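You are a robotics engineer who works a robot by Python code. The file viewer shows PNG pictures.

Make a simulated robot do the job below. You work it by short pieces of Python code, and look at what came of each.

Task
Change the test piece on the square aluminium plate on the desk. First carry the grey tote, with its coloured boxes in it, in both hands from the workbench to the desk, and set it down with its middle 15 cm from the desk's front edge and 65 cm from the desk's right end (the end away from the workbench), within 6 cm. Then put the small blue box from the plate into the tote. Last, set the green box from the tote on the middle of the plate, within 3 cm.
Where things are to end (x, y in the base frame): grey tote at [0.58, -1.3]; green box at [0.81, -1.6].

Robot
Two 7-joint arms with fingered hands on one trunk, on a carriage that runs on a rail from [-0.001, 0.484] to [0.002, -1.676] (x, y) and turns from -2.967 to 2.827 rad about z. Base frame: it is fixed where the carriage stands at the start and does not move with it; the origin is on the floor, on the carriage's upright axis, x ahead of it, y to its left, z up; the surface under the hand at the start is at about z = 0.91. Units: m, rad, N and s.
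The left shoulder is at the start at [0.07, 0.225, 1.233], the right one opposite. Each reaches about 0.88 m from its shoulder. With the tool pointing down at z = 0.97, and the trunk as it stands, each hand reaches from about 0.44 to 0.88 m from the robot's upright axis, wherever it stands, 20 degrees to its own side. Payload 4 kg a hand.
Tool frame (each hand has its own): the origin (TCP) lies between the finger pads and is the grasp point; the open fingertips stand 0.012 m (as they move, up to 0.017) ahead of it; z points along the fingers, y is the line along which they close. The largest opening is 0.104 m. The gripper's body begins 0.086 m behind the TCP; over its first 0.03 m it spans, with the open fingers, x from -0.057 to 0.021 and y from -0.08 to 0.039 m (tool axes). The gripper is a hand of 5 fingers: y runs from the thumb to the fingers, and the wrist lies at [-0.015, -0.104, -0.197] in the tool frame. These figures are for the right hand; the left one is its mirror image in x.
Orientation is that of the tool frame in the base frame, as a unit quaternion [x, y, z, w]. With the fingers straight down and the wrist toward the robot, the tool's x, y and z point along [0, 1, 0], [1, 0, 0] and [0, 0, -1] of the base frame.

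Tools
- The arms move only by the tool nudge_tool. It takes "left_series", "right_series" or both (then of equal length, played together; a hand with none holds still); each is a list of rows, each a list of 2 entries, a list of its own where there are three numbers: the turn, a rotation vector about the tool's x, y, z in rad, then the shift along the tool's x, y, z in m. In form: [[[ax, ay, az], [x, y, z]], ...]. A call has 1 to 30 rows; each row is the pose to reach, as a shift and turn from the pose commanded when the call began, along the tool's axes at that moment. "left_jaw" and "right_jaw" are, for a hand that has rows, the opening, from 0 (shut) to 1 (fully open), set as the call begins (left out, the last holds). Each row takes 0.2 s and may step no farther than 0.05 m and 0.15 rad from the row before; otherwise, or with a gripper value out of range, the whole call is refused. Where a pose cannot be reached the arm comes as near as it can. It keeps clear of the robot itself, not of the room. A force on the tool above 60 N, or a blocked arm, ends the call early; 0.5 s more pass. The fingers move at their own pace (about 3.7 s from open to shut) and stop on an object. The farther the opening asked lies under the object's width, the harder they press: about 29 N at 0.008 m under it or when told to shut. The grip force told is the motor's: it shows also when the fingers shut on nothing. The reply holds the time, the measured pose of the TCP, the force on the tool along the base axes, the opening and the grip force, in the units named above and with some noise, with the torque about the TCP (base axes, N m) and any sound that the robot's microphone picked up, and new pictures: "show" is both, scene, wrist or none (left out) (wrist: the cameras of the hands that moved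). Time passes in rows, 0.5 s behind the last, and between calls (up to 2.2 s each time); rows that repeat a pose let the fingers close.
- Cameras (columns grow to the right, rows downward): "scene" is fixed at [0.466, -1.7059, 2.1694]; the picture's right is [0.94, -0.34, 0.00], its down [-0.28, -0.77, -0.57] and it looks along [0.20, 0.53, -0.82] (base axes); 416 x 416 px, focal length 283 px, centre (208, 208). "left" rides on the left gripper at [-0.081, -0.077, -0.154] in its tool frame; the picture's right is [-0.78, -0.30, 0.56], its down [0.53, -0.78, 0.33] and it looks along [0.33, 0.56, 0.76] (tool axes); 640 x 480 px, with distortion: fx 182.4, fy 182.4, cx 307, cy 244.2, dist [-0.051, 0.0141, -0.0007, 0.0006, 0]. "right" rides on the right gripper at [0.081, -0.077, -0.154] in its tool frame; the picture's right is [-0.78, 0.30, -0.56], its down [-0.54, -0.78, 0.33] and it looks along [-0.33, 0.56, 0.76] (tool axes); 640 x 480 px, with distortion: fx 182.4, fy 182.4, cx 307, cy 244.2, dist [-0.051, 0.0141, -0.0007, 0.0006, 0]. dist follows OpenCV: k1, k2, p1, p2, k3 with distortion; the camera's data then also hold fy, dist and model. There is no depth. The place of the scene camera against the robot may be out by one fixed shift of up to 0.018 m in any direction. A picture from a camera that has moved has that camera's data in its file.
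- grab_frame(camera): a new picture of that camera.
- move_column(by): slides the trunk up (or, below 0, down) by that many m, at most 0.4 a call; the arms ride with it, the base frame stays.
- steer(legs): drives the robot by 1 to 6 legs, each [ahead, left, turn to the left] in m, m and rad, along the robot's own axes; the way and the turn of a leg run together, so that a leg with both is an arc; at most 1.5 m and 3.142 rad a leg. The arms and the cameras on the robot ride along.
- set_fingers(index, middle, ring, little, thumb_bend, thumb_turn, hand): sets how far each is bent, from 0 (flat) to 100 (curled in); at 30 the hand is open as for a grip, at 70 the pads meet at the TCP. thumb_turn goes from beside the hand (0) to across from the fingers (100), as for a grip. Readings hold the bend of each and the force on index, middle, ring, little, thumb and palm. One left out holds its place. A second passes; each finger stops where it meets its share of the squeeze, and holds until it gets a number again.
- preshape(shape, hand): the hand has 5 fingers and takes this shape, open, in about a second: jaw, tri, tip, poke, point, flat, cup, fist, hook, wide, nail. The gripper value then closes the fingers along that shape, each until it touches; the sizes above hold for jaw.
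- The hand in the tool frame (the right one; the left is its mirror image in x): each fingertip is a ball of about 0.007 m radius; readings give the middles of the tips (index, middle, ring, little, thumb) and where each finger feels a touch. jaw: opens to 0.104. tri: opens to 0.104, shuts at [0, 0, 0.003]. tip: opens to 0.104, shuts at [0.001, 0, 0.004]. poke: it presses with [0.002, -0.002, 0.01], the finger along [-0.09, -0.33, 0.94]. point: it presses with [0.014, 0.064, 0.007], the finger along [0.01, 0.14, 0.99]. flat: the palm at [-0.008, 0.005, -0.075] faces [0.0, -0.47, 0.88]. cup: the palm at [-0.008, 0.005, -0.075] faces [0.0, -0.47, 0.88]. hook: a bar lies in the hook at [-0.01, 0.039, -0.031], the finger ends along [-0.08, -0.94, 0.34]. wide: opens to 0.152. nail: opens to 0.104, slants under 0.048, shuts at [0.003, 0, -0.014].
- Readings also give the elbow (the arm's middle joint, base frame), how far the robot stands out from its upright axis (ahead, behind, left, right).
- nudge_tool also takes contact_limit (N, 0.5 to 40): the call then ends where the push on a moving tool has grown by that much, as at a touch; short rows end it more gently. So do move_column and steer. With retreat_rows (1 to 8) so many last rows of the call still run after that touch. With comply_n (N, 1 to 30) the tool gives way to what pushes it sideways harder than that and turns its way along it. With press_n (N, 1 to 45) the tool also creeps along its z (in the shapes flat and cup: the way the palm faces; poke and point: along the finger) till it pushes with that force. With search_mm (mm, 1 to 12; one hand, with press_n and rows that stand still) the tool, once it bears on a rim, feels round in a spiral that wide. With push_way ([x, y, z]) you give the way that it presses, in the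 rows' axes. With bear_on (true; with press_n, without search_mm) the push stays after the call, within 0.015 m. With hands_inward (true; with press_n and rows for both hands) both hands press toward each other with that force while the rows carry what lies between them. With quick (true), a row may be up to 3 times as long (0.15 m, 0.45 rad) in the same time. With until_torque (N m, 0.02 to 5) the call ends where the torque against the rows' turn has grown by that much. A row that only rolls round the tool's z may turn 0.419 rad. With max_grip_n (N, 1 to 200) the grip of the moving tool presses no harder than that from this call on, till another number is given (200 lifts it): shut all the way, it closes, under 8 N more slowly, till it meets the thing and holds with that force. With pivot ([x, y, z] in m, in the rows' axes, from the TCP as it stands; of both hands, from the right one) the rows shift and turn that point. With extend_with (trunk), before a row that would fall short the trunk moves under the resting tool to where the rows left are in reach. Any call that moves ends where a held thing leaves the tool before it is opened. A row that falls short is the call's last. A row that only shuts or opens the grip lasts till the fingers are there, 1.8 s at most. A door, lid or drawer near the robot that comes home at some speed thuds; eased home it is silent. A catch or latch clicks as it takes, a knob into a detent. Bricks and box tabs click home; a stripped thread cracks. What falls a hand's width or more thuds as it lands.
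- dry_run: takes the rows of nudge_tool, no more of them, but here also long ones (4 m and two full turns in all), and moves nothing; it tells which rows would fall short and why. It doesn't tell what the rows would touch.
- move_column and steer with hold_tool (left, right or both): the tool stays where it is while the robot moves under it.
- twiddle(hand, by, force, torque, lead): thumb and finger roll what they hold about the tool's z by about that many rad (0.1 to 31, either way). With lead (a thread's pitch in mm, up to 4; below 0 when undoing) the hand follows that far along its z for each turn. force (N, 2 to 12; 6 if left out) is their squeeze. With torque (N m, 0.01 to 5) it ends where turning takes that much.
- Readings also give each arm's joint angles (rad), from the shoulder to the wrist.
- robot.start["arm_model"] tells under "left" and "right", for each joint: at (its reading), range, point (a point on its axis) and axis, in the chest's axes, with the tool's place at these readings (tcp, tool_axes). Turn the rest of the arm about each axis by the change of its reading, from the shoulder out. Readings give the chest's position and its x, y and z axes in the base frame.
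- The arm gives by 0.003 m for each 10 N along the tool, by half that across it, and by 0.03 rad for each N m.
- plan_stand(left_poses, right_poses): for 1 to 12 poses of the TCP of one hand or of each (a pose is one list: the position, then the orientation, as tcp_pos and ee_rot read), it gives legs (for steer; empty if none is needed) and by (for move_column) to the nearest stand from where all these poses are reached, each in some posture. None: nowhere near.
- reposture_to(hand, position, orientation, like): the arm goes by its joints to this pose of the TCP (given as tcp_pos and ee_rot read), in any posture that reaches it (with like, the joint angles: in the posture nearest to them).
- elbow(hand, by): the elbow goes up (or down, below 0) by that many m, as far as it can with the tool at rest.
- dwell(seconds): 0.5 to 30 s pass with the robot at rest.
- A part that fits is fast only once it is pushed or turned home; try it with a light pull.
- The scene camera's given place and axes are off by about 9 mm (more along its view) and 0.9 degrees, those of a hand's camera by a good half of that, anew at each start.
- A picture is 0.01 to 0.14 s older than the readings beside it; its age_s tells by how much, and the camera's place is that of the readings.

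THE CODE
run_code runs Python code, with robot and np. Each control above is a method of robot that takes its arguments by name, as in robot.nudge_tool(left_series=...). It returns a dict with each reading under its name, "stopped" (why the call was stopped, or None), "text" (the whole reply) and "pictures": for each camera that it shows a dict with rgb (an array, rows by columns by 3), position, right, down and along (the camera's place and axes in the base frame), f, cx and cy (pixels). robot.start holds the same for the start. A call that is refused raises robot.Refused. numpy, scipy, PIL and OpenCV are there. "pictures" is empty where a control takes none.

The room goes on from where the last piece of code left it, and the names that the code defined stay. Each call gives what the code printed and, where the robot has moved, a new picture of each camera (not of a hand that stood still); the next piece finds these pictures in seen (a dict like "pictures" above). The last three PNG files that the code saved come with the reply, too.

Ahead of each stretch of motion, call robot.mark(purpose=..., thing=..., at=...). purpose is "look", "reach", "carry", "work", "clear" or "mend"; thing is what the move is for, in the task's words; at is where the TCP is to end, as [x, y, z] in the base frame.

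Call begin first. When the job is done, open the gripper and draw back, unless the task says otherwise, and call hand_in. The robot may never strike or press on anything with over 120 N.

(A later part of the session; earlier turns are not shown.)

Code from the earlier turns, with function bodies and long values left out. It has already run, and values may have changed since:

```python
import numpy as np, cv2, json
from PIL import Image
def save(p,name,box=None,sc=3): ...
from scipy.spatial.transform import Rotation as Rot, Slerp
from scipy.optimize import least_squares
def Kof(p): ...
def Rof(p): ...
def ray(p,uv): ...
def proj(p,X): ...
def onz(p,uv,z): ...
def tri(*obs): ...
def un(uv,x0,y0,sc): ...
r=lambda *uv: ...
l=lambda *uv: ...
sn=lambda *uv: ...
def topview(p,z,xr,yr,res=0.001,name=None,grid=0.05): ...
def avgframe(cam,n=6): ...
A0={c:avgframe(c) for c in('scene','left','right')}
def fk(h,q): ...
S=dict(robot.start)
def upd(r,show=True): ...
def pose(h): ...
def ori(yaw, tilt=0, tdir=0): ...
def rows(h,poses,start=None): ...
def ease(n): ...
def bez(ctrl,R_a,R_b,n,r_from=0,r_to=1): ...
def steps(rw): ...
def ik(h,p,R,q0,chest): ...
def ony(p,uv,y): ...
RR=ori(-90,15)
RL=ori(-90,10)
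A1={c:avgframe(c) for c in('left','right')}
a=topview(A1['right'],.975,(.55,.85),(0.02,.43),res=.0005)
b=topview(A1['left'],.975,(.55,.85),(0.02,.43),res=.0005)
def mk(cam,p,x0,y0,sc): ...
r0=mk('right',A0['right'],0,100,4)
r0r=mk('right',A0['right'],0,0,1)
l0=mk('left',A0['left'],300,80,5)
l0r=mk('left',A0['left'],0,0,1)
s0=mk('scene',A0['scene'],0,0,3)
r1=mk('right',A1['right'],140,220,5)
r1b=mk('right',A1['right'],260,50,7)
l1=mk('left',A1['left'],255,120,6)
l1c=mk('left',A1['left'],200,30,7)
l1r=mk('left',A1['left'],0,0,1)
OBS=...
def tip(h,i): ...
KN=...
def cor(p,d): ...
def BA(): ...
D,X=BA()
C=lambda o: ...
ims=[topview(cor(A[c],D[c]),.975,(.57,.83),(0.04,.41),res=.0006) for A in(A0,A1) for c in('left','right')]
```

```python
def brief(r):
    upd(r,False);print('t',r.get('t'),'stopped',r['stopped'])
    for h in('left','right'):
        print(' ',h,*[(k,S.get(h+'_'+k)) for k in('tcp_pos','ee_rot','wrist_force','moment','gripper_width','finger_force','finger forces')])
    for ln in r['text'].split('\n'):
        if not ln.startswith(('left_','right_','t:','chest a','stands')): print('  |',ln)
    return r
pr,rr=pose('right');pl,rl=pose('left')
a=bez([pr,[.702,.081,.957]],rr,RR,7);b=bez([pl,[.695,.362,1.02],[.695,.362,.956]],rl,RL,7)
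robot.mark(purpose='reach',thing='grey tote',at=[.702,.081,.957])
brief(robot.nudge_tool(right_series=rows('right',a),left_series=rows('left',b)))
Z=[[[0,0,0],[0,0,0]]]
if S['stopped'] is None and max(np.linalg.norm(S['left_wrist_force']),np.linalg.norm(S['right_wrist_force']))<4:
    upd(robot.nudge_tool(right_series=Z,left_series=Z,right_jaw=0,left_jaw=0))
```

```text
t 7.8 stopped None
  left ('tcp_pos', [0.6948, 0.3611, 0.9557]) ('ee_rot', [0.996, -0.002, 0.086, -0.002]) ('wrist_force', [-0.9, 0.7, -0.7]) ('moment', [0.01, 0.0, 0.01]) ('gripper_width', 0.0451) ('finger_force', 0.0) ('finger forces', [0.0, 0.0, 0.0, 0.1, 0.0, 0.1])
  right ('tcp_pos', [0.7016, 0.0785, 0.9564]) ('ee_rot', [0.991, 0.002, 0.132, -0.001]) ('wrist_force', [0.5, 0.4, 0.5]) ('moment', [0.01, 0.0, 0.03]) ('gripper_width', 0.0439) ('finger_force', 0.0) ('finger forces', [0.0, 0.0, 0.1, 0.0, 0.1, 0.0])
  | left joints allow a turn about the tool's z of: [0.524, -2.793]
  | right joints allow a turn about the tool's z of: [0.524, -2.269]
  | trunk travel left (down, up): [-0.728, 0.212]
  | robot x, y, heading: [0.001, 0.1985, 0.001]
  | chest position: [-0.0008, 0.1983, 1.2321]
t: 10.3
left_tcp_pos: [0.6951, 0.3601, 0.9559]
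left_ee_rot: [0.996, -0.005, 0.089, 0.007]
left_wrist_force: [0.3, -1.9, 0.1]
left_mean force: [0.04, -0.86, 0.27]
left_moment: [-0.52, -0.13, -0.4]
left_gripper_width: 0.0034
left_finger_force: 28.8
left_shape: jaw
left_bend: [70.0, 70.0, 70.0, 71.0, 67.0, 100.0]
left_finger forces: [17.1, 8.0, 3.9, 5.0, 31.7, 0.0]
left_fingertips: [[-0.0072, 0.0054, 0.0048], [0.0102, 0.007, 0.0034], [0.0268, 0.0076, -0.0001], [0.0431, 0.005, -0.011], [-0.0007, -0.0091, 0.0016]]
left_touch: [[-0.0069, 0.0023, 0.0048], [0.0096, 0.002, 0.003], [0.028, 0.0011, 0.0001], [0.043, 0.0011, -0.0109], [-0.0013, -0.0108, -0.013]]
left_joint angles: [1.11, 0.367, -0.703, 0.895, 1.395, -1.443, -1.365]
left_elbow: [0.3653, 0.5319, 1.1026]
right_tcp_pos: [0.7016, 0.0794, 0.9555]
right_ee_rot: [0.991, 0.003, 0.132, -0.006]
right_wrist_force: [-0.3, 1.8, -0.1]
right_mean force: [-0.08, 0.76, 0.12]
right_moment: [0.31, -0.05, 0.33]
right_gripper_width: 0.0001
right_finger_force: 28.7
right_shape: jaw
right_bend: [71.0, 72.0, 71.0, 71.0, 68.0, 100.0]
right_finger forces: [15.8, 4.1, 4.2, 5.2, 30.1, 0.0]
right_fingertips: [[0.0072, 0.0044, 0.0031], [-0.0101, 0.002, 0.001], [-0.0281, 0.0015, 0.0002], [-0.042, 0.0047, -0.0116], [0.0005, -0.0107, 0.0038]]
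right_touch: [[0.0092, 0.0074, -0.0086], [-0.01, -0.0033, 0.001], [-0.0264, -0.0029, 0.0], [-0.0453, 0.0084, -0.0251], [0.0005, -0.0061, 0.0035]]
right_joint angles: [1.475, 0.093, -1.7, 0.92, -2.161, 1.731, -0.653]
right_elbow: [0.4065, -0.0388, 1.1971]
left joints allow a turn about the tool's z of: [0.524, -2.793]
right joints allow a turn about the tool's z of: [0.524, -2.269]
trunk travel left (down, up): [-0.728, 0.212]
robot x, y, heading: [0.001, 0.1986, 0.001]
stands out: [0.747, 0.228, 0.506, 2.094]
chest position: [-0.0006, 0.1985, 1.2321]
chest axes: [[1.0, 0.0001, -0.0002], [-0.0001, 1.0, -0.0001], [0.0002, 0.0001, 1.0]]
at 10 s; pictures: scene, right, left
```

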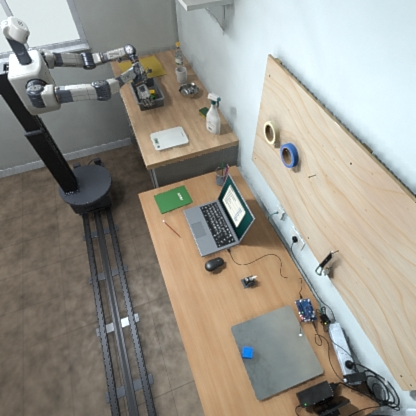

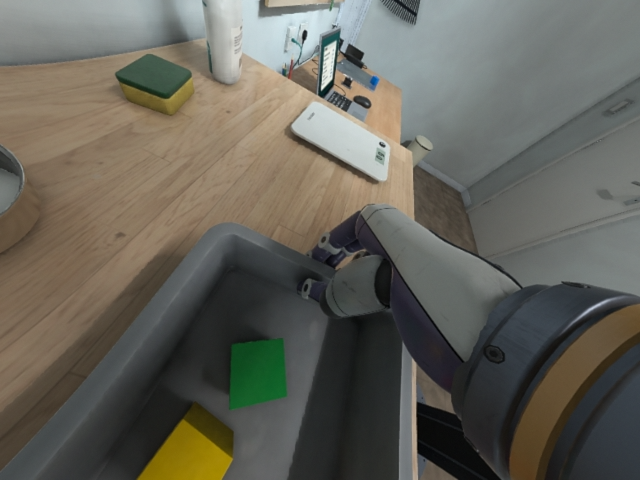

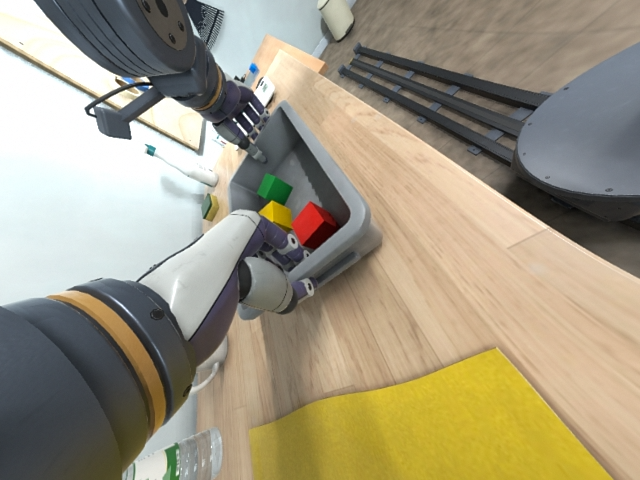

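```python
A2={c:avgframe(c,3) for c in('left','right')}
def both(ctrl,n):
    I=Rot.identity();ds=[p for p,_ in bez(ctrl,I,I,n)]
    return dict(right_series=[[[0,0,0],RR.inv().apply(d).tolist()] for d in ds],left_series=[[[0,0,0],RL.inv().apply(d).tolist()] for d in ds])
m=both([[0,0,0],[0,0,.07],[0,0,.085],[-.13,0,.085]],14)
d=robot.dry_run(**m);print(d['text'].split('\n')[0])
if 'every row' in d['text']:
    robot.mark(purpose='carry',thing='grey tote',at=[.572,-1.443,.79])
    upd(robot.nudge_tool(**m))
topview(cor(A0['scene'],D['scene']),.75,(.35,1.05),(-1.85,-.95),name='a.png')
```

```text
every row is in reach
t: 13.6
left_tcp_pos: [0.5653, 0.3601, 1.0412]
left_ee_rot: [0.996, -0.005, 0.087, 0.006]
left_wrist_force: [-0.2, -1.8, -1.8]
left_moment: [-0.48, -0.06, -0.31]
left_gripper_width: 0.0038
left_finger_force: 29.0
left_shape: jaw
left_bend: [70.0, 70.0, 70.0, 71.0, 66.0, 100.0]
left_finger forces: [15.9, 7.6, 4.2, 3.7, 30.2, 0.1]
left_fingertips: [[-0.0062, 0.0059, 0.004], [0.0102, 0.007, 0.0034], [0.027, 0.0066, 0.0], [0.0419, 0.0047, -0.0122], [0.0002, -0.0094, 0.0012]]
left_touch: [[-0.0054, 0.0017, 0.0035], [0.01, 0.002, 0.0037], [0.027, 0.002, -0.0007], [0.0413, 0.0007, -0.0116], [0.0001, -0.0109, -0.0125]]
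left_joint angles: [0.96, 0.649, -0.623, 1.648, 1.497, -1.552, -0.897]
left_elbow: [0.3064, 0.6222, 1.089]
right_tcp_pos: [0.5736, 0.0789, 1.0418]
right_ee_rot: [0.991, 0.005, 0.131, -0.007]
right_wrist_force: [-0.3, 1.7, -2.6]
right_moment: [0.28, 0.01, 0.43]
right_gripper_width: 0.0001
right_finger_force: 29.0
right_shape: jaw
right_bend: [71.0, 72.0, 71.0, 71.0, 69.0, 100.0]
right_finger forces: [14.5, 4.3, 4.5, 5.7, 29.2, 0.0]
right_fingertips: [[0.0052, 0.0042, 0.0031], [-0.0101, 0.002, 0.001], [-0.0281, 0.0015, 0.0002], [-0.0436, 0.0031, -0.0122], [0.0002, -0.0093, 0.0031]]
right_touch: [[0.0069, 0.0063, -0.0089], [-0.0099, -0.0031, 0.0006], [-0.028, -0.0033, -0.0003], [-0.0468, 0.0082, -0.0263], [-0.0002, -0.0061, 0.0024]]
right_joint angles: [1.885, 0.272, -1.986, 1.625, -1.686, 1.782, -0.225]
right_elbow: [0.3894, -0.0996, 1.3251]
left joints allow a turn about the tool's z of: [2.443, -2.094]
right joints allow a turn about the tool's z of: [3.491, -2.443]
trunk travel left (down, up): [-0.728, 0.212]
robot x, y, heading: [0.001, 0.1985, 0.001]
stands out: [0.617, 0.228, 0.506, 2.094]
chest position: [-0.0003, 0.1983, 1.2321]
chest axes: [[1.0, 0.0001, -0.0005], [-0.0001, 1.0, 0.0], [0.0005, 0.0, 1.0]]
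at 14 s; pictures: scene, right, left, a.png
```

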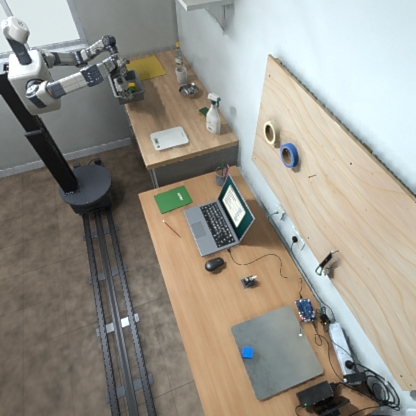

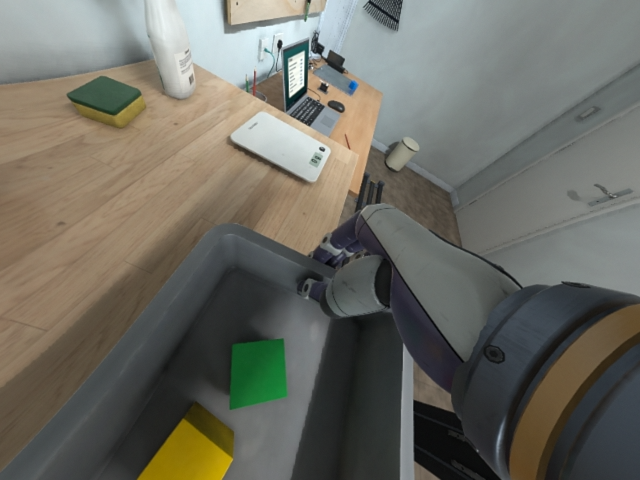

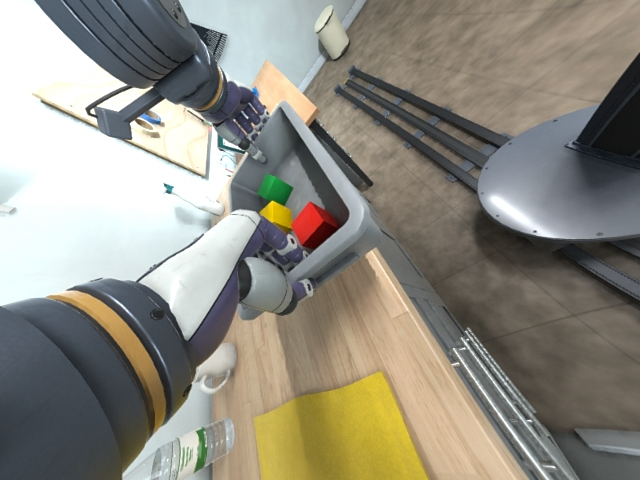

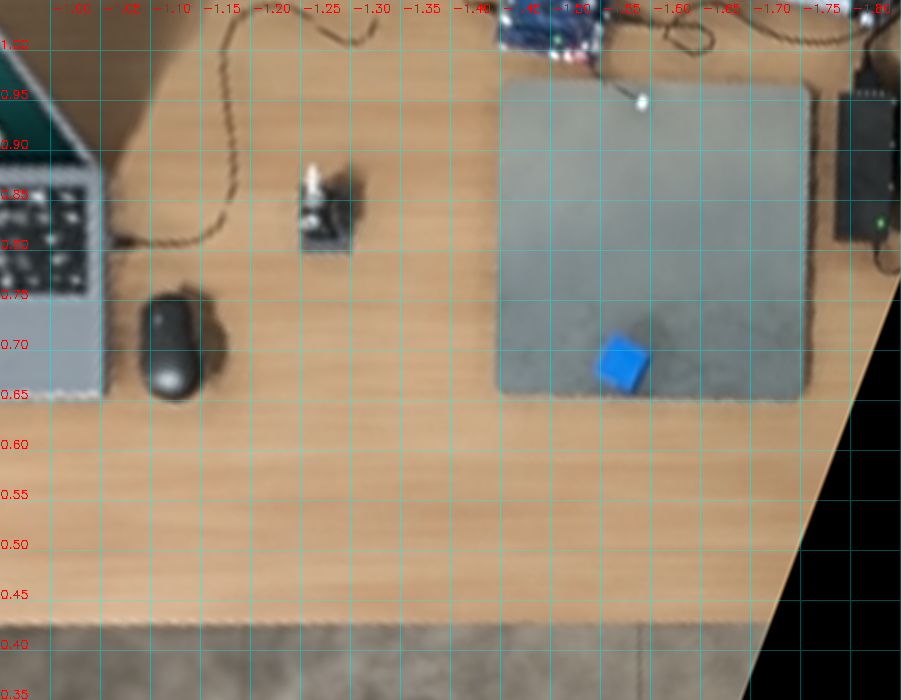

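```python
brief(robot.steer(legs=[[0,-1.5,0]]))
A3={c:avgframe(c,4) for c in('left','right','scene')}
save(A3['right'],'a.png',sc=2);save(A3['left'],'b.png',sc=2);save(A3['scene'],'c.png',sc=3)
```

```text
t 20.9 stopped None
  left ('tcp_pos', [0.564, -1.126, 1.0404]) ('ee_rot', [0.996, 0.005, 0.087, 0.0]) ('wrist_force', [1.9, -3.1, -2.1]) ('moment', [-0.44, 0.05, -0.29]) ('gripper_width', 0.0041) ('finger_force', 29.3) ('finger forces', [16.4, 7.7, 3.5, 4.0, 28.3, 0.0])
  right ('tcp_pos', [0.5768, -1.4049, 1.0414]) ('ee_rot', [0.991, 0.01, 0.132, -0.008]) ('wrist_force', [-0.9, 3.5, -2.9]) ('moment', [0.27, -0.04, 0.52]) ('gripper_width', 0.0001) ('finger_force', 28.7) ('finger forces', [10.4, 5.5, 3.7, 7.2, 28.7, 0.1])
  | trunk travel left (down, up): [-0.728, 0.212]
  | robot x, y, heading: [0.0069, -1.2957, 0.014]
  | chest position: [0.0032, -1.2942, 1.2323]
at 21 s; pictures: scene, right, left, a.png, b.png, c.png
```

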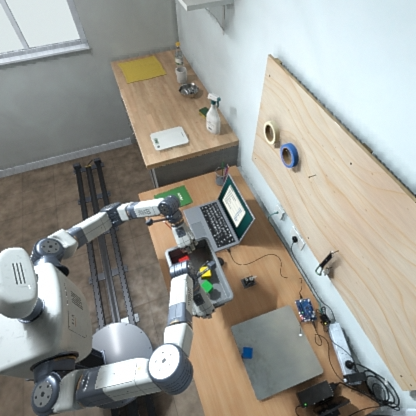

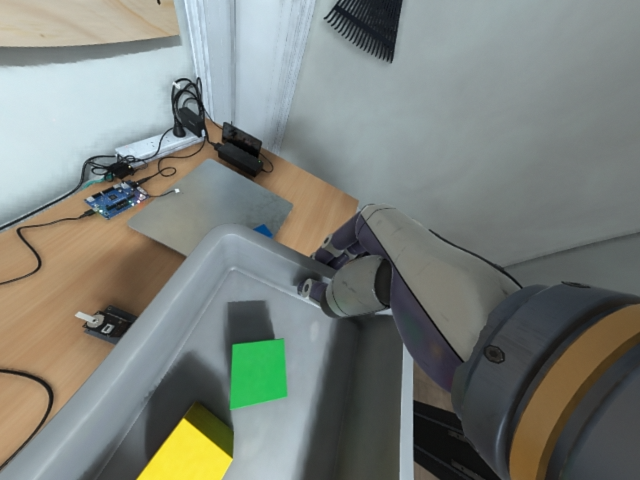

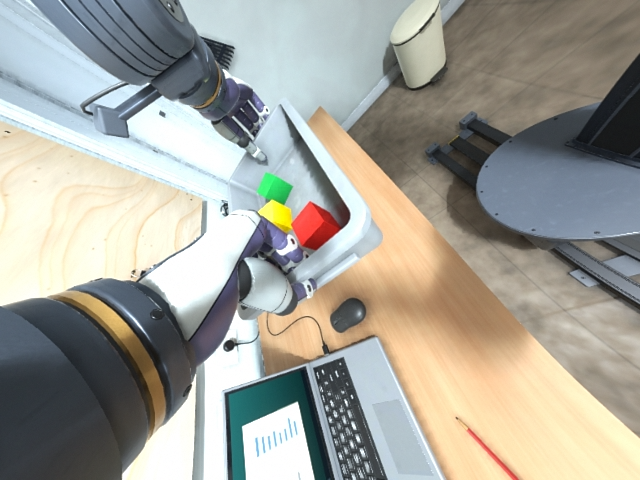

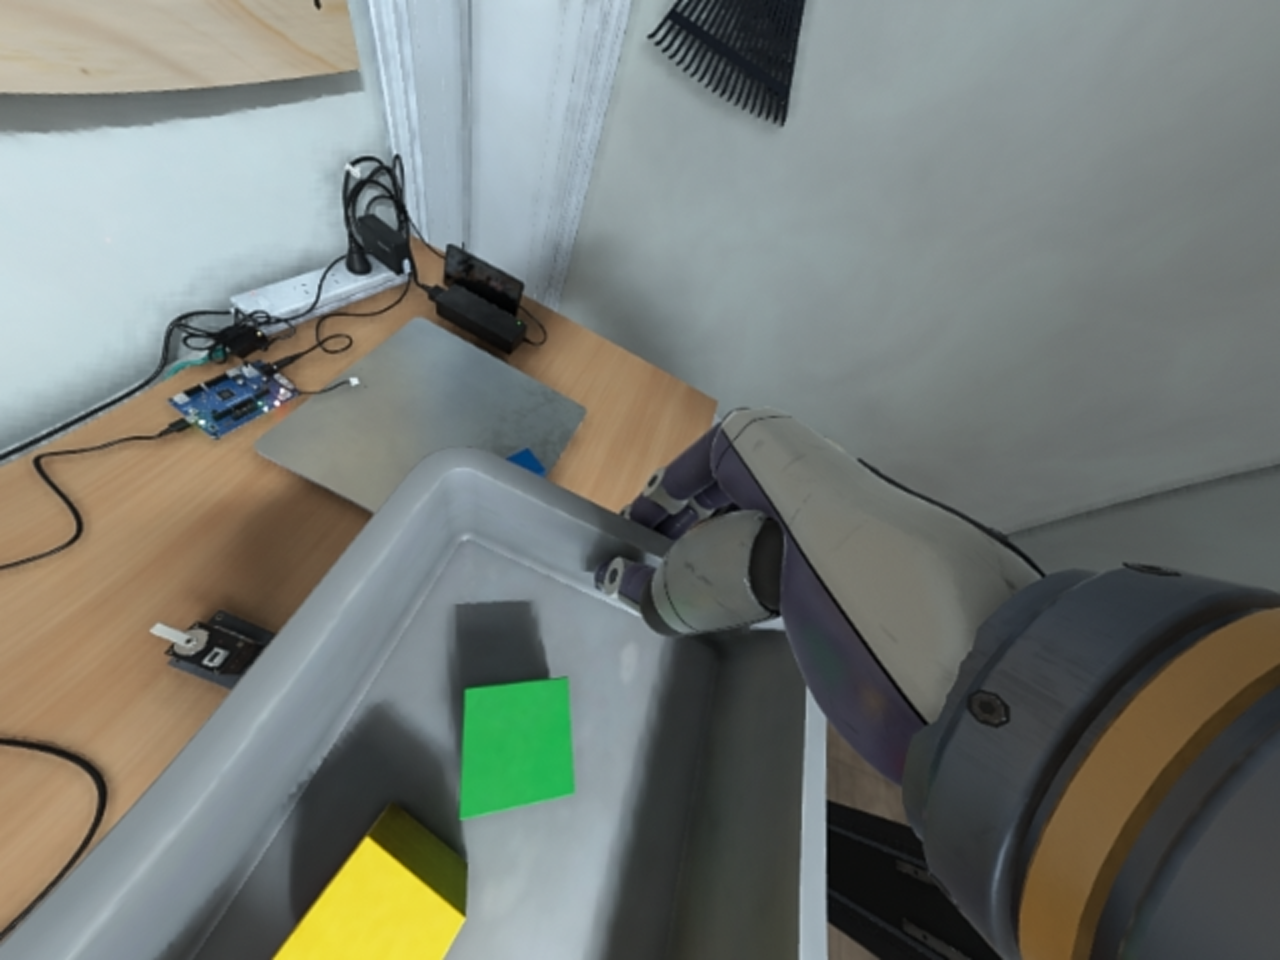

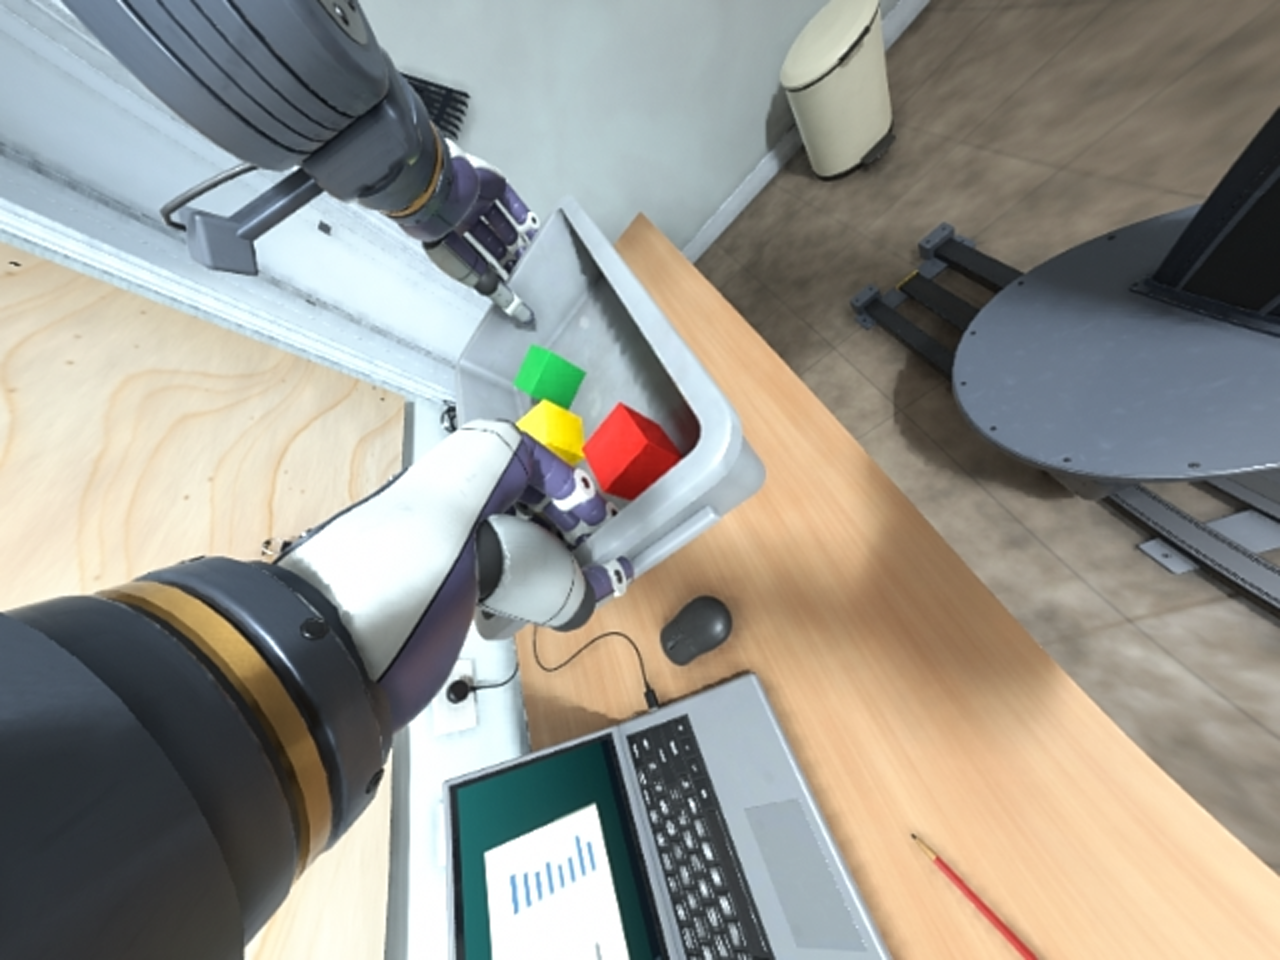

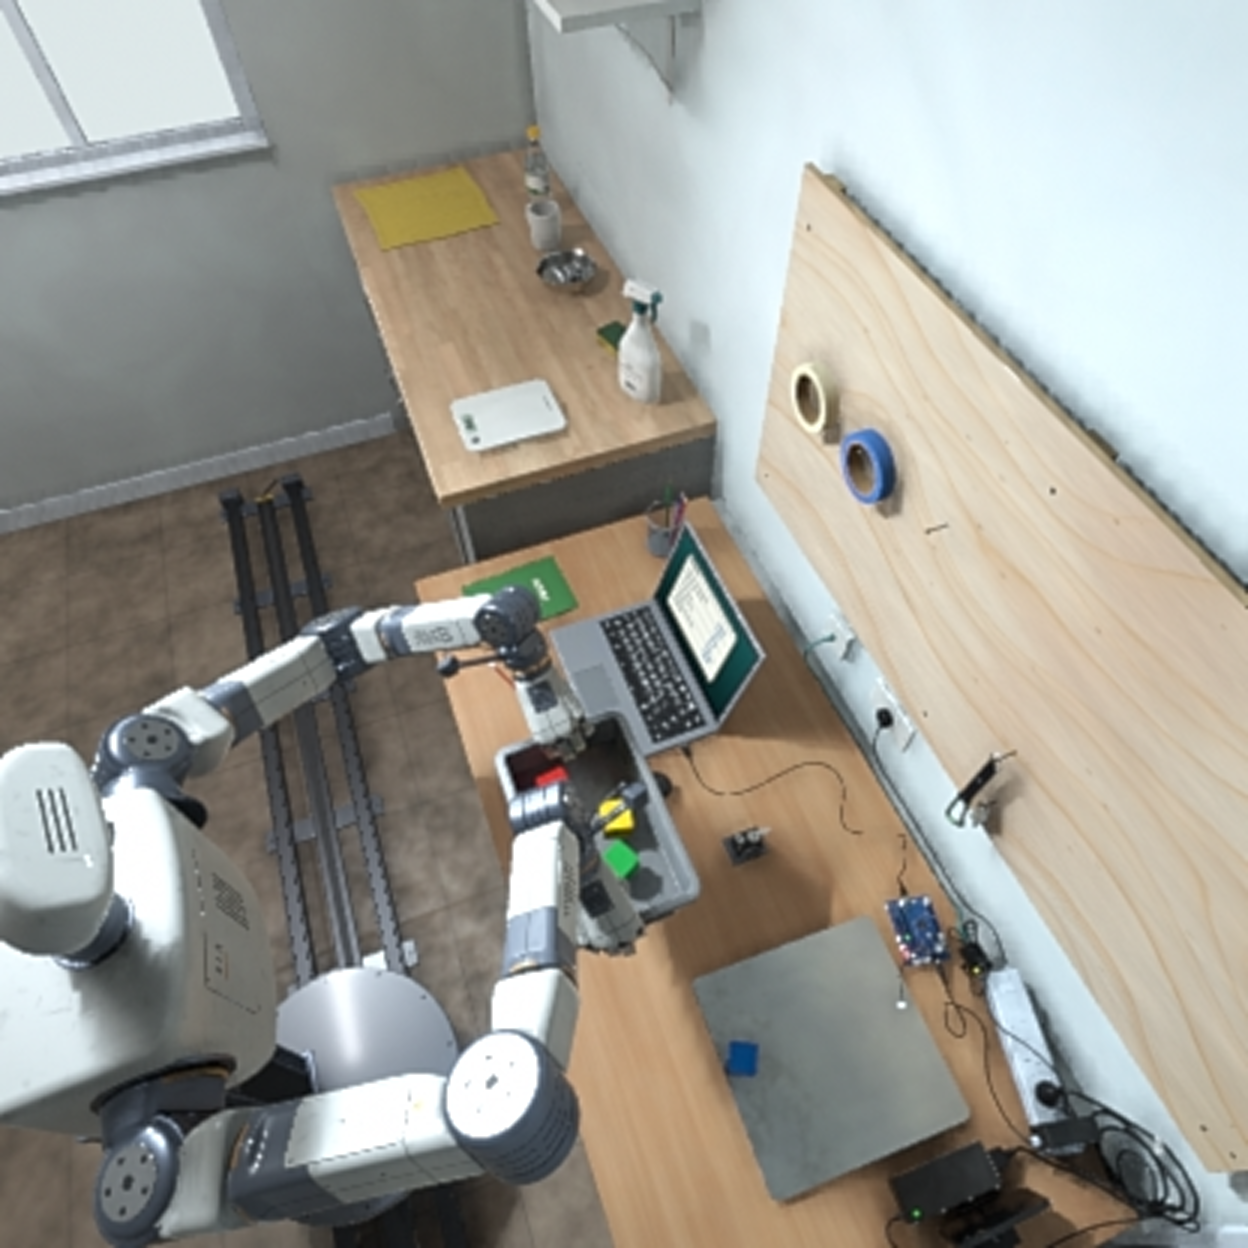

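```python
print(S['chest axes'])
r3=mk('right',A3['right'],0,0,2);l3=mk('left',A3['left'],0,0,2)
OBS['lap'].append(l3(753,673));OBS['lap2'].append(l3(444,781));OBS['pen'].append(l3(917,839))
OBS['deskNR']=[r3(718,401),l3(641,212),r1b(914,388),l1c(526,63)]
OBS['plFL']=[r3(252,449),s0(869,915)];OBS['plFR']=[r3(420,315),s0(973,1120)];OBS['plNR']=[r3(588,410),s0(779,1202)]
OBS['sens']=[r3(355,382),s0(901,1004)];OBS['led']=[r3(519,323),s0(917,1213)]
OBS['plug']=[l3(457,691),s0(884,717),r1b(259,93)]
D,X=BA();print(D)
for k,v in X.items():print(k,v)
a=topview(cor(A3['left'],D['left']),.755,(.4,1.0),(-1.5,-.95),res=.001);b=topview(cor(A3['right'],D['right']),.75,(.4,1.0),(-2.0,-1.35),res=.001)
Image.fromarray(np.hstack([a,b])).save('a.png')
```

```text
[[0.9999, 0.0125, -0.0003], [-0.0125, 0.9999, 0.0002], [0.0003, -0.0002, 1.0]]
rms 0.6145653963548833
{'left': array([ 0.0007,  0.001 , -0.0081, -0.0007,  0.004 , -0.003 ]), 'right': array([ 0.0007,  0.0019,  0.005 ,  0.0037, -0.0062, -0.0014]), 'scene': array([-0.0009, -0.0023, -0.0013,  0.0031, -0.0047,  0.0154])}
g1 [0.7017 0.1312 0.9541]
g2 [0.6847 0.1674 0.9543]
g3 [0.6479 0.1507 0.9556]
g4 [0.6645 0.1145 0.955 ]
y1 [0.7589 0.2412 0.9544]
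y2 [0.7488 0.202  0.9554]
y3 [0.7101 0.2119 0.9548]
y4 [0.7198 0.2503 0.9556]
r1 [0.6865 0.3236 0.9547]
r2 [0.6927 0.2841 0.953 ]
r3 [0.6525 0.2786 0.9535]
r4 [0.647  0.3174 0.9547]
speck [0.8963 0.1076 0.912 ]
floorFR [0.7798 0.088  0.9189]
bench [ 0.5248 -0.4451  0.9079]
deskNL [ 0.4255 -0.4937  0.7402]
btn [ 0.6339 -0.3324  0.9298]
blue [ 0.6797 -1.5786  0.7706]
cl1 [0.9179 0.4845 0.9134]
cl2 [0.5927 0.4696 0.9178]
lap [ 0.6533 -1.0588  0.7516]
lap2 [ 0.9438 -1.0597  0.9665]
lap3 [ 0.945  -0.7336  0.9651]
pen [ 0.585  -0.9033  0.7437]
deskNR [ 0.4278 -1.9476  0.7391]
plFL [ 0.9734 -1.4553  0.7399]
plFR [ 0.9627 -1.768   0.7455]
plNR [ 0.6492 -1.756   0.7423]
sens [ 0.9449 -1.5959  0.75  ]
led [ 0.8199 -1.8334  0.7711]
plug [ 1.1277 -1.189   0.857 ]
at 21 s; pictures: a.png
```

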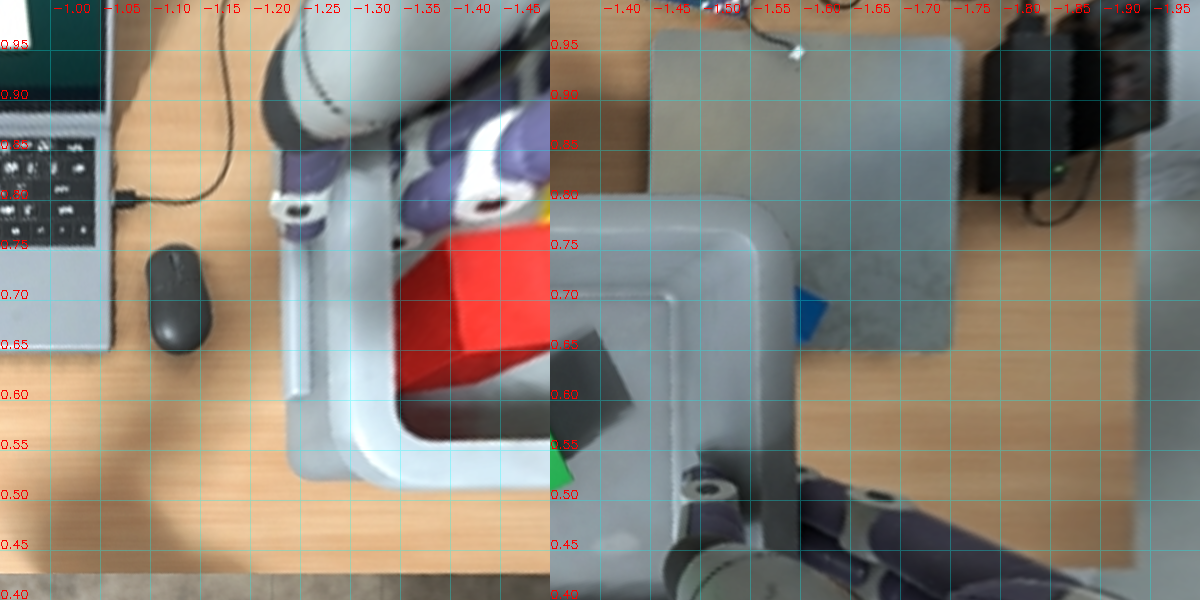

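```python
brief(robot.move_column(by=-.195))
yaw=np.degrees(np.arctan2(S['chest axes'][0][1],S['chest axes'][0][0]))
RR=ori(-90+yaw,15,yaw);RL=ori(-90+yaw,10,yaw)
mid=(pose('left')[0]+pose('right')[0])/2
d=np.array([.569,-1.302,.74+.0457+.011])-mid;print(d)
if S['stopped'] is None:
    brief(robot.nudge_tool(**both([[0,0,0],[d[0],d[1],-.005],d],6)))
if S['stopped'] is None:
    brief(robot.nudge_tool(**both([[0,0,0],[0,0,-.018]],7),contact_limit=4))
```

```text
t 23.9 stopped None
  left ('tcp_pos', [0.564, -1.1247, 0.8458]) ('ee_rot', [0.996, 0.006, 0.087, 0.001]) ('wrist_force', [-0.1, -0.9, -2.7]) ('moment', [-0.5, 0.0, -0.28]) ('gripper_width', 0.0038) ('finger_force', 29.3) ('finger forces', [16.1, 7.4, 3.0, 3.1, 28.8, 0.1])
  right ('tcp_pos', [0.5753, -1.4026, 0.8468]) ('ee_rot', [0.991, 0.015, 0.132, -0.009]) ('wrist_force', [-1.5, 0.2, -2.7]) ('moment', [0.38, -0.03, 0.45]) ('gripper_width', 0.0001) ('finger_force', 29.5) ('finger forces', [14.7, 5.2, 2.7, 7.8, 28.9, 0.0])
  | trunk travel left (down, up): [-0.533, 0.407]
  | robot x, y, heading: [0.0069, -1.2955, 0.014]
  | chest position: [0.0021, -1.2945, 1.038]
[-0.0007 -0.0383 -0.0496]
t 25.7 stopped None
  left ('tcp_pos', [0.5634, -1.1632, 0.7968]) ('ee_rot', [0.996, 0.006, 0.086, 0.0]) ('wrist_force', [-0.3, 0.6, -2.1]) ('moment', [-0.46, 0.07, -0.28]) ('gripper_width', 0.0038) ('finger_force', 28.9) ('finger forces', [16.6, 6.8, 2.3, 3.4, 28.0, 0.0])
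  right ('tcp_pos', [0.5759, -1.4413, 0.7966]) ('ee_rot', [0.991, 0.013, 0.133, -0.008]) ('wrist_force', [-0.7, -0.2, -2.8]) ('moment', [0.37, -0.05, 0.51]) ('gripper_width', 0.0001) ('finger_force', 28.9) ('finger forces', [14.6, 5.5, 2.7, 8.5, 29.1, 0.1])
  | left joints allow a turn about the tool's z of: [2.443, -2.443]
  | right joints allow a turn about the tool's z of: [3.665, -2.443]
  | trunk travel left (down, up): [-0.533, 0.407]
  | robot x, y, heading: [0.0069, -1.2955, 0.014]
  | chest position: [0.0024, -1.2944, 1.038]
t 27.5 stopped stopped in row 6 (right hand): the force on the tool changed by as much as was asked; the commanded pose now lies on the row's line, as far along as the tool got
  left ('tcp_pos', [0.5627, -1.1633, 0.7839]) ('ee_rot', [0.996, 0.006, 0.087, 0.0]) ('wrist_force', [0.0, 0.4, -1.0]) ('moment', [-0.44, 0.0, -0.31]) ('gripper_width', 0.0039) ('finger_force', 28.6) ('finger forces', [15.9, 6.7, 2.1, 5.0, 28.9, 0.0])
  right ('tcp_pos', [0.576, -1.442, 0.7868]) ('ee_rot', [0.991, 0.011, 0.132, -0.01]) ('wrist_force', [-0.5, -0.5, -1.0]) ('moment', [0.34, -0.1, 0.59]) ('gripper_width', 0.0001) ('finger_force', 29.2) ('finger forces', [14.4, 5.7, 1.7, 9.8, 30.3, 0.1])
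  | left joints allow a turn about the tool's z of: [2.443, -2.269]
  | right joints allow a turn about the tool's z of: [3.665, -2.443]
  | trunk travel left (down, up): [-0.533, 0.407]
  | robot x, y, heading: [0.0069, -1.2955, 0.014]
  | chest position: [0.0019, -1.2943, 1.0379]
  | stopped in row 6 (right hand): the force on the tool changed by as much as was asked; the commanded pose now lies on the row's line, as far along as the tool got
at 27 s; pictures: scene, right, left
```

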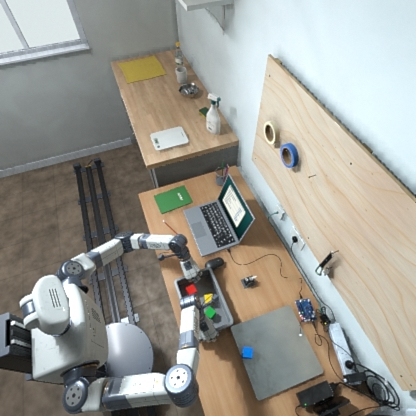

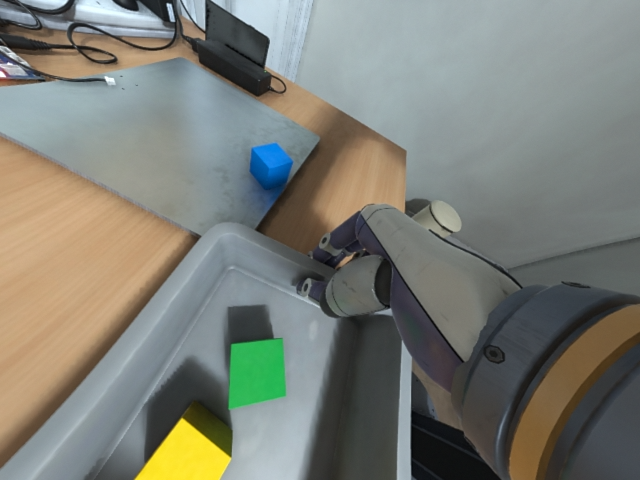

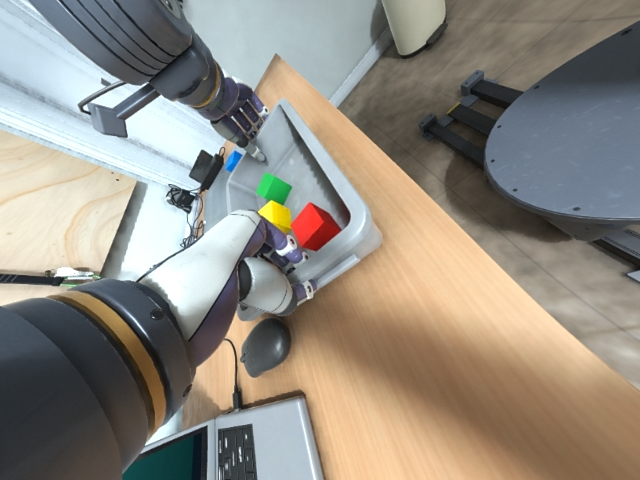

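```python
A4={c:avgframe(c,4) for c in('left','right','scene')}
save(A4['right'],'a.png',(170,120,330,260),7)
a=topview(cor(A4['right'],D['right']),.745,(.55,1.0),(-1.8,-1.35),res=.0007)
b=topview(cor(A4['right'],D['right']),.812,(.40,.85),(-1.65,-1.30),res=.0007)
n=min(len(a),len(b));Image.fromarray(np.hstack([a[:n],b[:n]])).save('b.png')
save(A0['scene'],'c.png',(232,338,262,368),30)
```

```text
at 27 s; pictures: a.png, b.png, c.png
```

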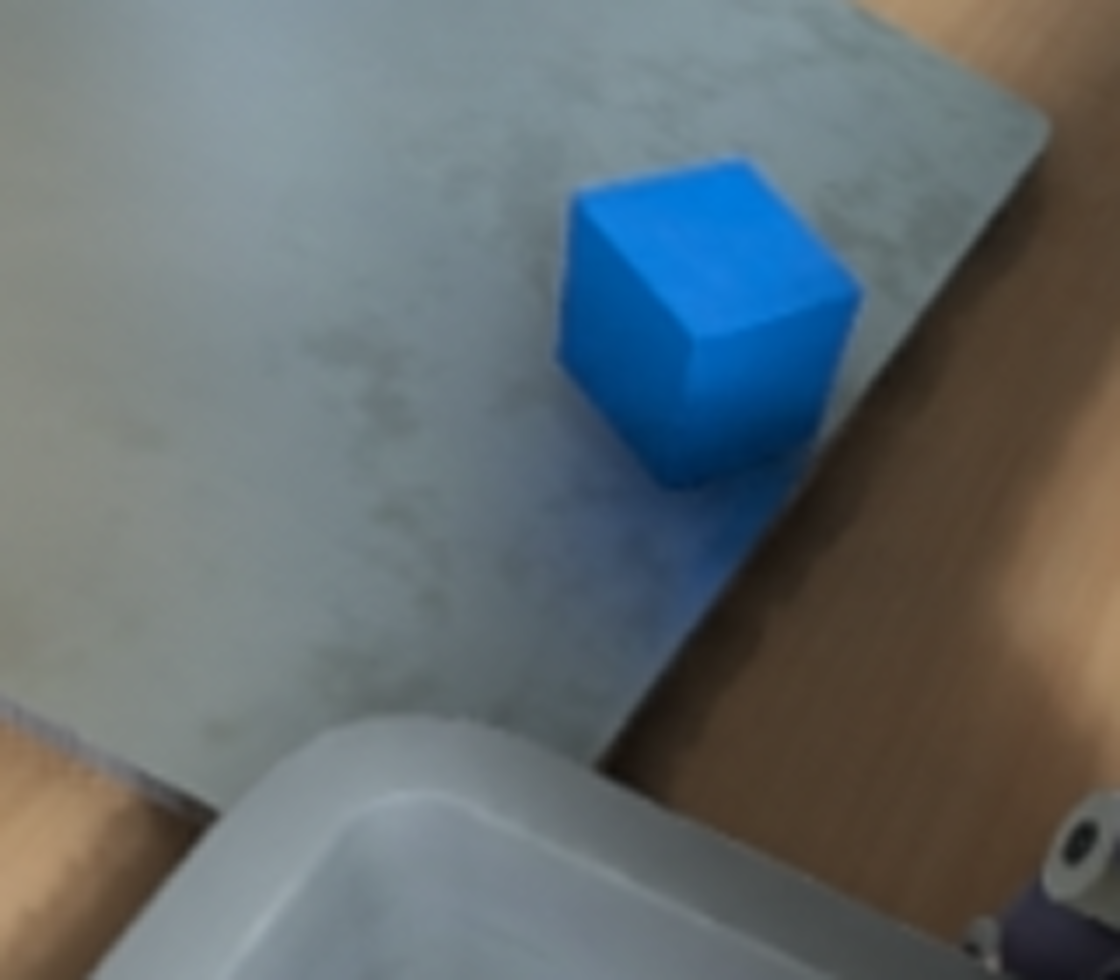

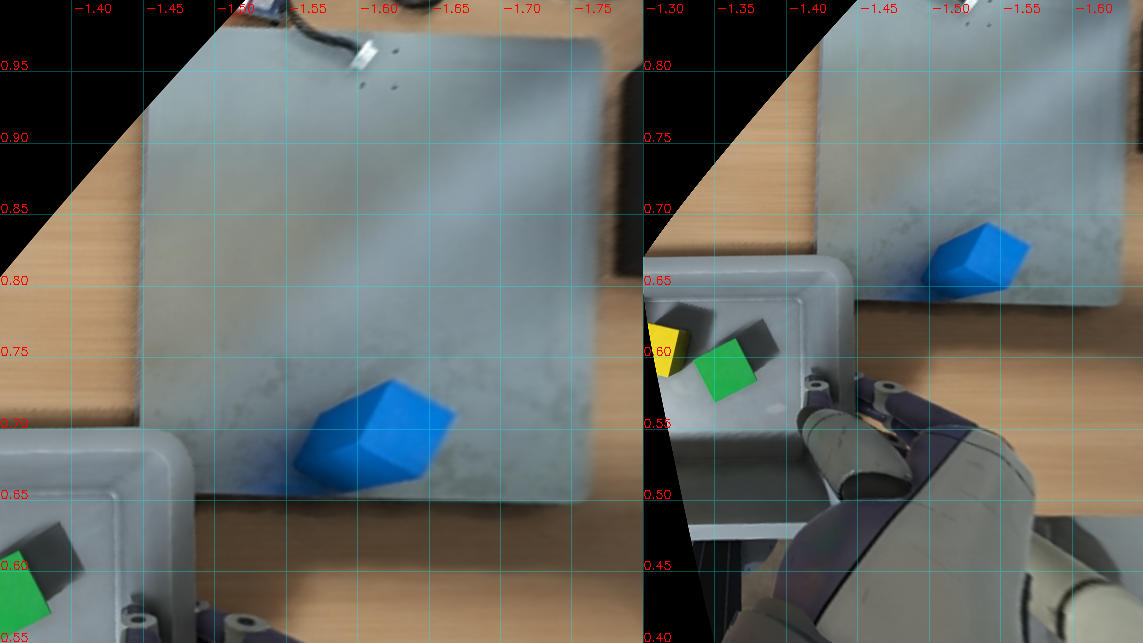

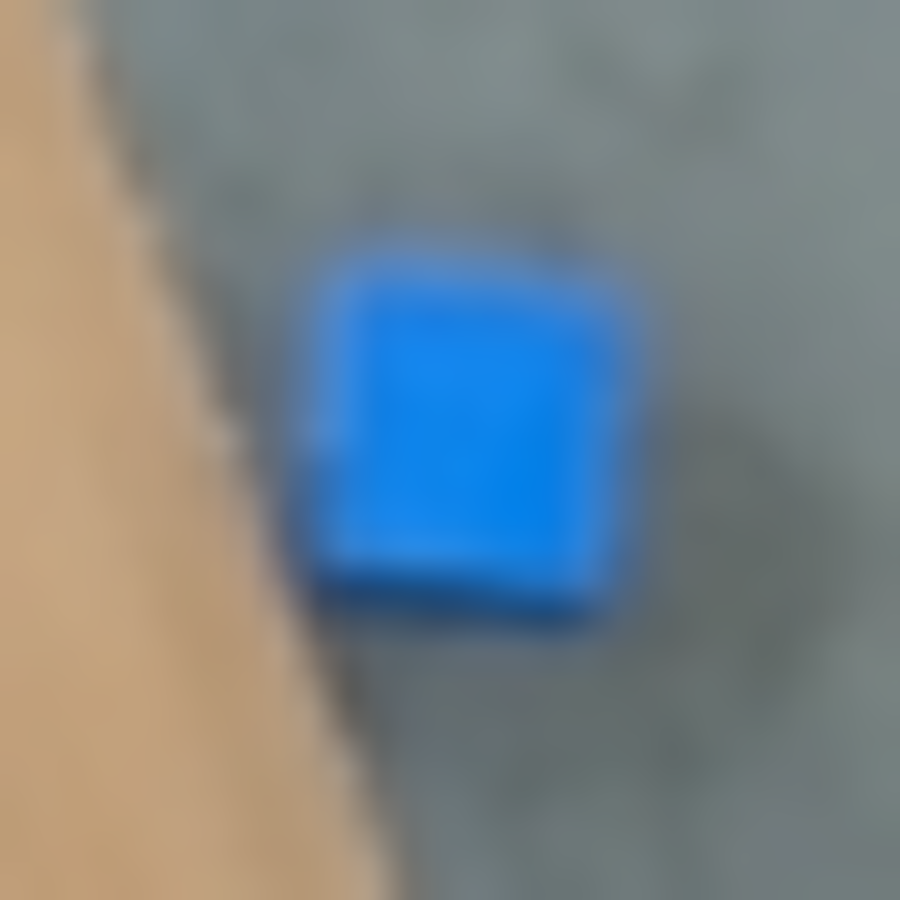

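```python
r4=mk('right',A4['right'],170,120,7);sb=mk('scene',A0['scene'],232,338,30)
def cube(x,y,zt,a,s,h=None):
    h=h or s;R=Rot.from_euler('z',a,degrees=True)
    return np.array([R.apply([i*s/2,j*s/2,-k*h])+[x,y,zt] for k in(0,1) for i,j in((1,1),(1,-1),(-1,-1),(-1,1))])
ob=[(0,r4(572,195)),(1,r4(745,156)),(2,r4(864,292)),(3,r4(694,339)),(4,r4(556,360)),(7,r4(672,491))]
def f(v):
    c=cube(*v);res=[proj(C(o)[0],c[i])[0]-o[2] for i,o in ob];o=sb(470,425);res.append(proj(C(o)[0],c[:4].mean(0))[0]-o[2]);return np.concatenate(res)
s_=least_squares(f,[.683,-1.578,.785,-25,.04]);print(s_.x,s_.fun)
s2=least_squares(lambda v:f(np.r_[v,.04])[:-2],[.683,-1.578,.785,-25]);print(s2.x,s2.fun)
# tote now: from the hands' motion
mid=(pose('left')[0]+pose('right')[0])/2;v=pose('left')[0]-pose('right')[0];v0=np.array([.6951-.7016,.3601-.0794])
ty=np.degrees(np.arctan2(v[1],v[0])-np.arctan2(v0[1],v0[0]));RT=Rot.from_euler('z',ty,degrees=True)
mv=lambda p:RT.apply(np.array(p)-[.6984,.2198,.9557])+mid
TC=mv([.698,.2215,.91]);print('tote',TC,ty)
BX={}
for n,a in(('g',24.7),('y',-14.3),('r',8.3)):
    BX[n]=(mv(np.mean([X[n+str(i)] for i in(1,2,3,4)],0)),a+ty);print(n,BX[n])
print('green seen',[onz(*C(('right',A4['right'],uv)),.784) for uv in[(231,344),(283,338),(286,397),(229,409)]])
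def hand(t):
    P=[]
    for x,dz in((.006,0),(-.011,0),(-.027,-.004),(-.042,-.016)):
        ln=np.array([[x,t,.004+dz,.008],[x,t+.007,-.012+dz,.009],[x,t+.012,-.035+dz*.6,.010],[x,.028,-.075,.013]])
        P+=[a*(1-u)+b*u for a,b in zip(ln,ln[1:]) for u in(0,.33,.66)]
    ln=np.array([[0,-t,.003,.008],[0,-t-.004,-.02,.011],[0,-.04,-.055,.017],[0,-.035,-.09,.02]])
    P+=[a*(1-u)+b*u for a,b in zip(ln,ln[1:]) for u in(0,.33,.66)]
    return np.array(P)
def sdbox(P,c,a,hs):
    q=np.abs(Rot.from_euler('z',-a,degrees=True).apply(P-c))-hs;return np.linalg.norm(np.maximum(q,0),axis=1)+np.minimum(q.max(1),0)
WALL=[(TC+RT.apply([sx*.094,0,.036]),ty,[.007,.15,.036]) for sx in(1,-1)]+[(TC+RT.apply([0,sy*.144,.036]),ty,[.1,.007,.036]) for sy in(1,-1)]
def clear(p,yaw,t,boxes,held=False):
    H=hand(t)
    if held:H=np.vstack([H,[[i*.02,j*.02,.01,0] for i in(-1,0,1) for j in(-1,0,1)]])
    W=ori(yaw).apply(H[:,:3])+p
    return np.array([(sdbox(W,*b)-H[:,3]).min() for b in WALL+[(c-[0,0,.02],a,[.02]*3) for c,a in boxes]])
res=[]
for yw in range(-120,41,10):
    best={}
    for x in np.arange(-.06,.061,.005):
        for y in np.arange(-.11,.111,.005):
            c=clear(TC+RT.apply([x,y,.03]),yw,.034,BX.values(),True).min();k=int(np.digitize(y,[-.04,.04]))
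            if c>best.get(k,(-1,))[0]:best[k]=(round(float(c),4),round(float(x),3),round(float(y),3))
    print(yw,best)
for yw in(0,-90):print('green',clear(BX['g'][0]-[0,0,.015],BX['g'][1]+yw,.038,[BX['y'],BX['r']]))
```

```text
[  0.6811  -1.5778   0.789  -28.3604   0.0402] [ 0.1222 -0.1131 -0.0931  0.2381  0.018  -0.3627  0.4602 -0.001   0.3199  0.0676 -0.7221  0.2729  0.4951 -0.3158]
[  0.6809  -1.5768   0.7897 -28.3378] [ 0.0928 -0.1194 -0.1292  0.2256 -0.0129 -0.3806  0.4378 -0.0132  0.2943  0.0597 -0.7412  0.2593]
tote [ 0.5689 -1.301   0.7397] 1.4056448377183879
g (array([ 0.5476, -1.382 ,  0.7844]), np.float64(26.105644837718387))
y (array([ 0.6052, -1.2952,  0.7847]), np.float64(-12.894355162281613))
r (array([ 0.5386, -1.2223,  0.7836]), np.float64(9.705644837718388))
green seen [array([ 0.6139, -1.3636,  0.784 ]), array([ 0.5776, -1.3822,  0.784 ]), array([ 0.5593, -1.3458,  0.784 ]), array([ 0.595 , -1.3281,  0.784 ])]
-120 {0: (-0.0001, 0.05, -0.045), 1: (0.0051, -0.01, 0.025), 2: (0.0054, 0.005, 0.045)}
-110 {0: (0.0014, 0.055, -0.045), 1: (0.0063, -0.015, 0.01), 2: (0.0027, 0.015, 0.06)}
-100 {0: (0.0034, 0.06, -0.05), 1: (0.0079, -0.015, 0.005), 2: (0.0035, 0.055, 0.08)}
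-90 {0: (0.0059, 0.045, -0.075), 1: (0.0079, -0.015, 0.005), 2: (0.0028, 0.06, 0.08)}
-80 {0: (0.0055, 0.03, -0.07), 1: (0.0069, -0.02, 0.005), 2: (0.0022, 0.015, 0.08)}
-70 {0: (0.0052, 0.035, -0.065), 1: (0.0084, -0.04, 0.0), 2: (0.0001, 0.025, 0.08)}
-60 {0: (0.0067, 0.025, -0.06), 1: (0.0123, -0.04, 0.005), 2: (0.0003, 0.02, 0.085)}
-50 {0: (0.0087, 0.025, -0.055), 1: (0.0099, -0.035, 0.01), 2: (0.0013, 0.025, 0.09)}
-40 {0: (0.009, 0.025, -0.05), 1: (0.0047, -0.035, 0.025), 2: (0.0011, 0.02, 0.095)}
-30 {0: (0.0089, 0.025, -0.05), 1: (0.0063, 0.01, -0.04), 2: (0.0046, 0.03, 0.095)}
-20 {0: (0.007, 0.025, -0.05), 1: (0.0065, 0.005, -0.035), 2: (0.0027, 0.025, 0.105)}
-10 {0: (0.0063, 0.02, -0.045), 1: (0.0066, -0.0, -0.035), 2: (0.0034, 0.025, 0.11)}
0 {0: (0.0024, 0.015, -0.045), 1: (0.0048, 0.015, -0.04), 2: (0.0002, 0.015, 0.11)}
10 {0: (-0.0015, 0.01, -0.045), 1: (0.0032, -0.03, -0.035), 2: (-0.0021, -0.035, 0.04)}
20 {0: (-0.0027, -0.035, -0.045), 1: (-0.0002, -0.035, -0.025), 2: (0.0003, 0.02, 0.06)}
30 {0: (-0.0017, 0.015, -0.105), 1: (0.0026, -0.035, -0.035), 2: (0.0018, 0.015, 0.05)}
40 {0: (-0.0024, 0.015, -0.1), 1: (0.0017, -0.035, -0.035), 2: (0.0036, 0.01, 0.05)}
green [0.0374 0.0118 0.1812 0.0245 0.0343 0.1108]
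green [ 0.074   0.0317  0.1646 -0.013   0.0515  0.0883]
at 27 s; pictures: none, as the robot has not moved
```

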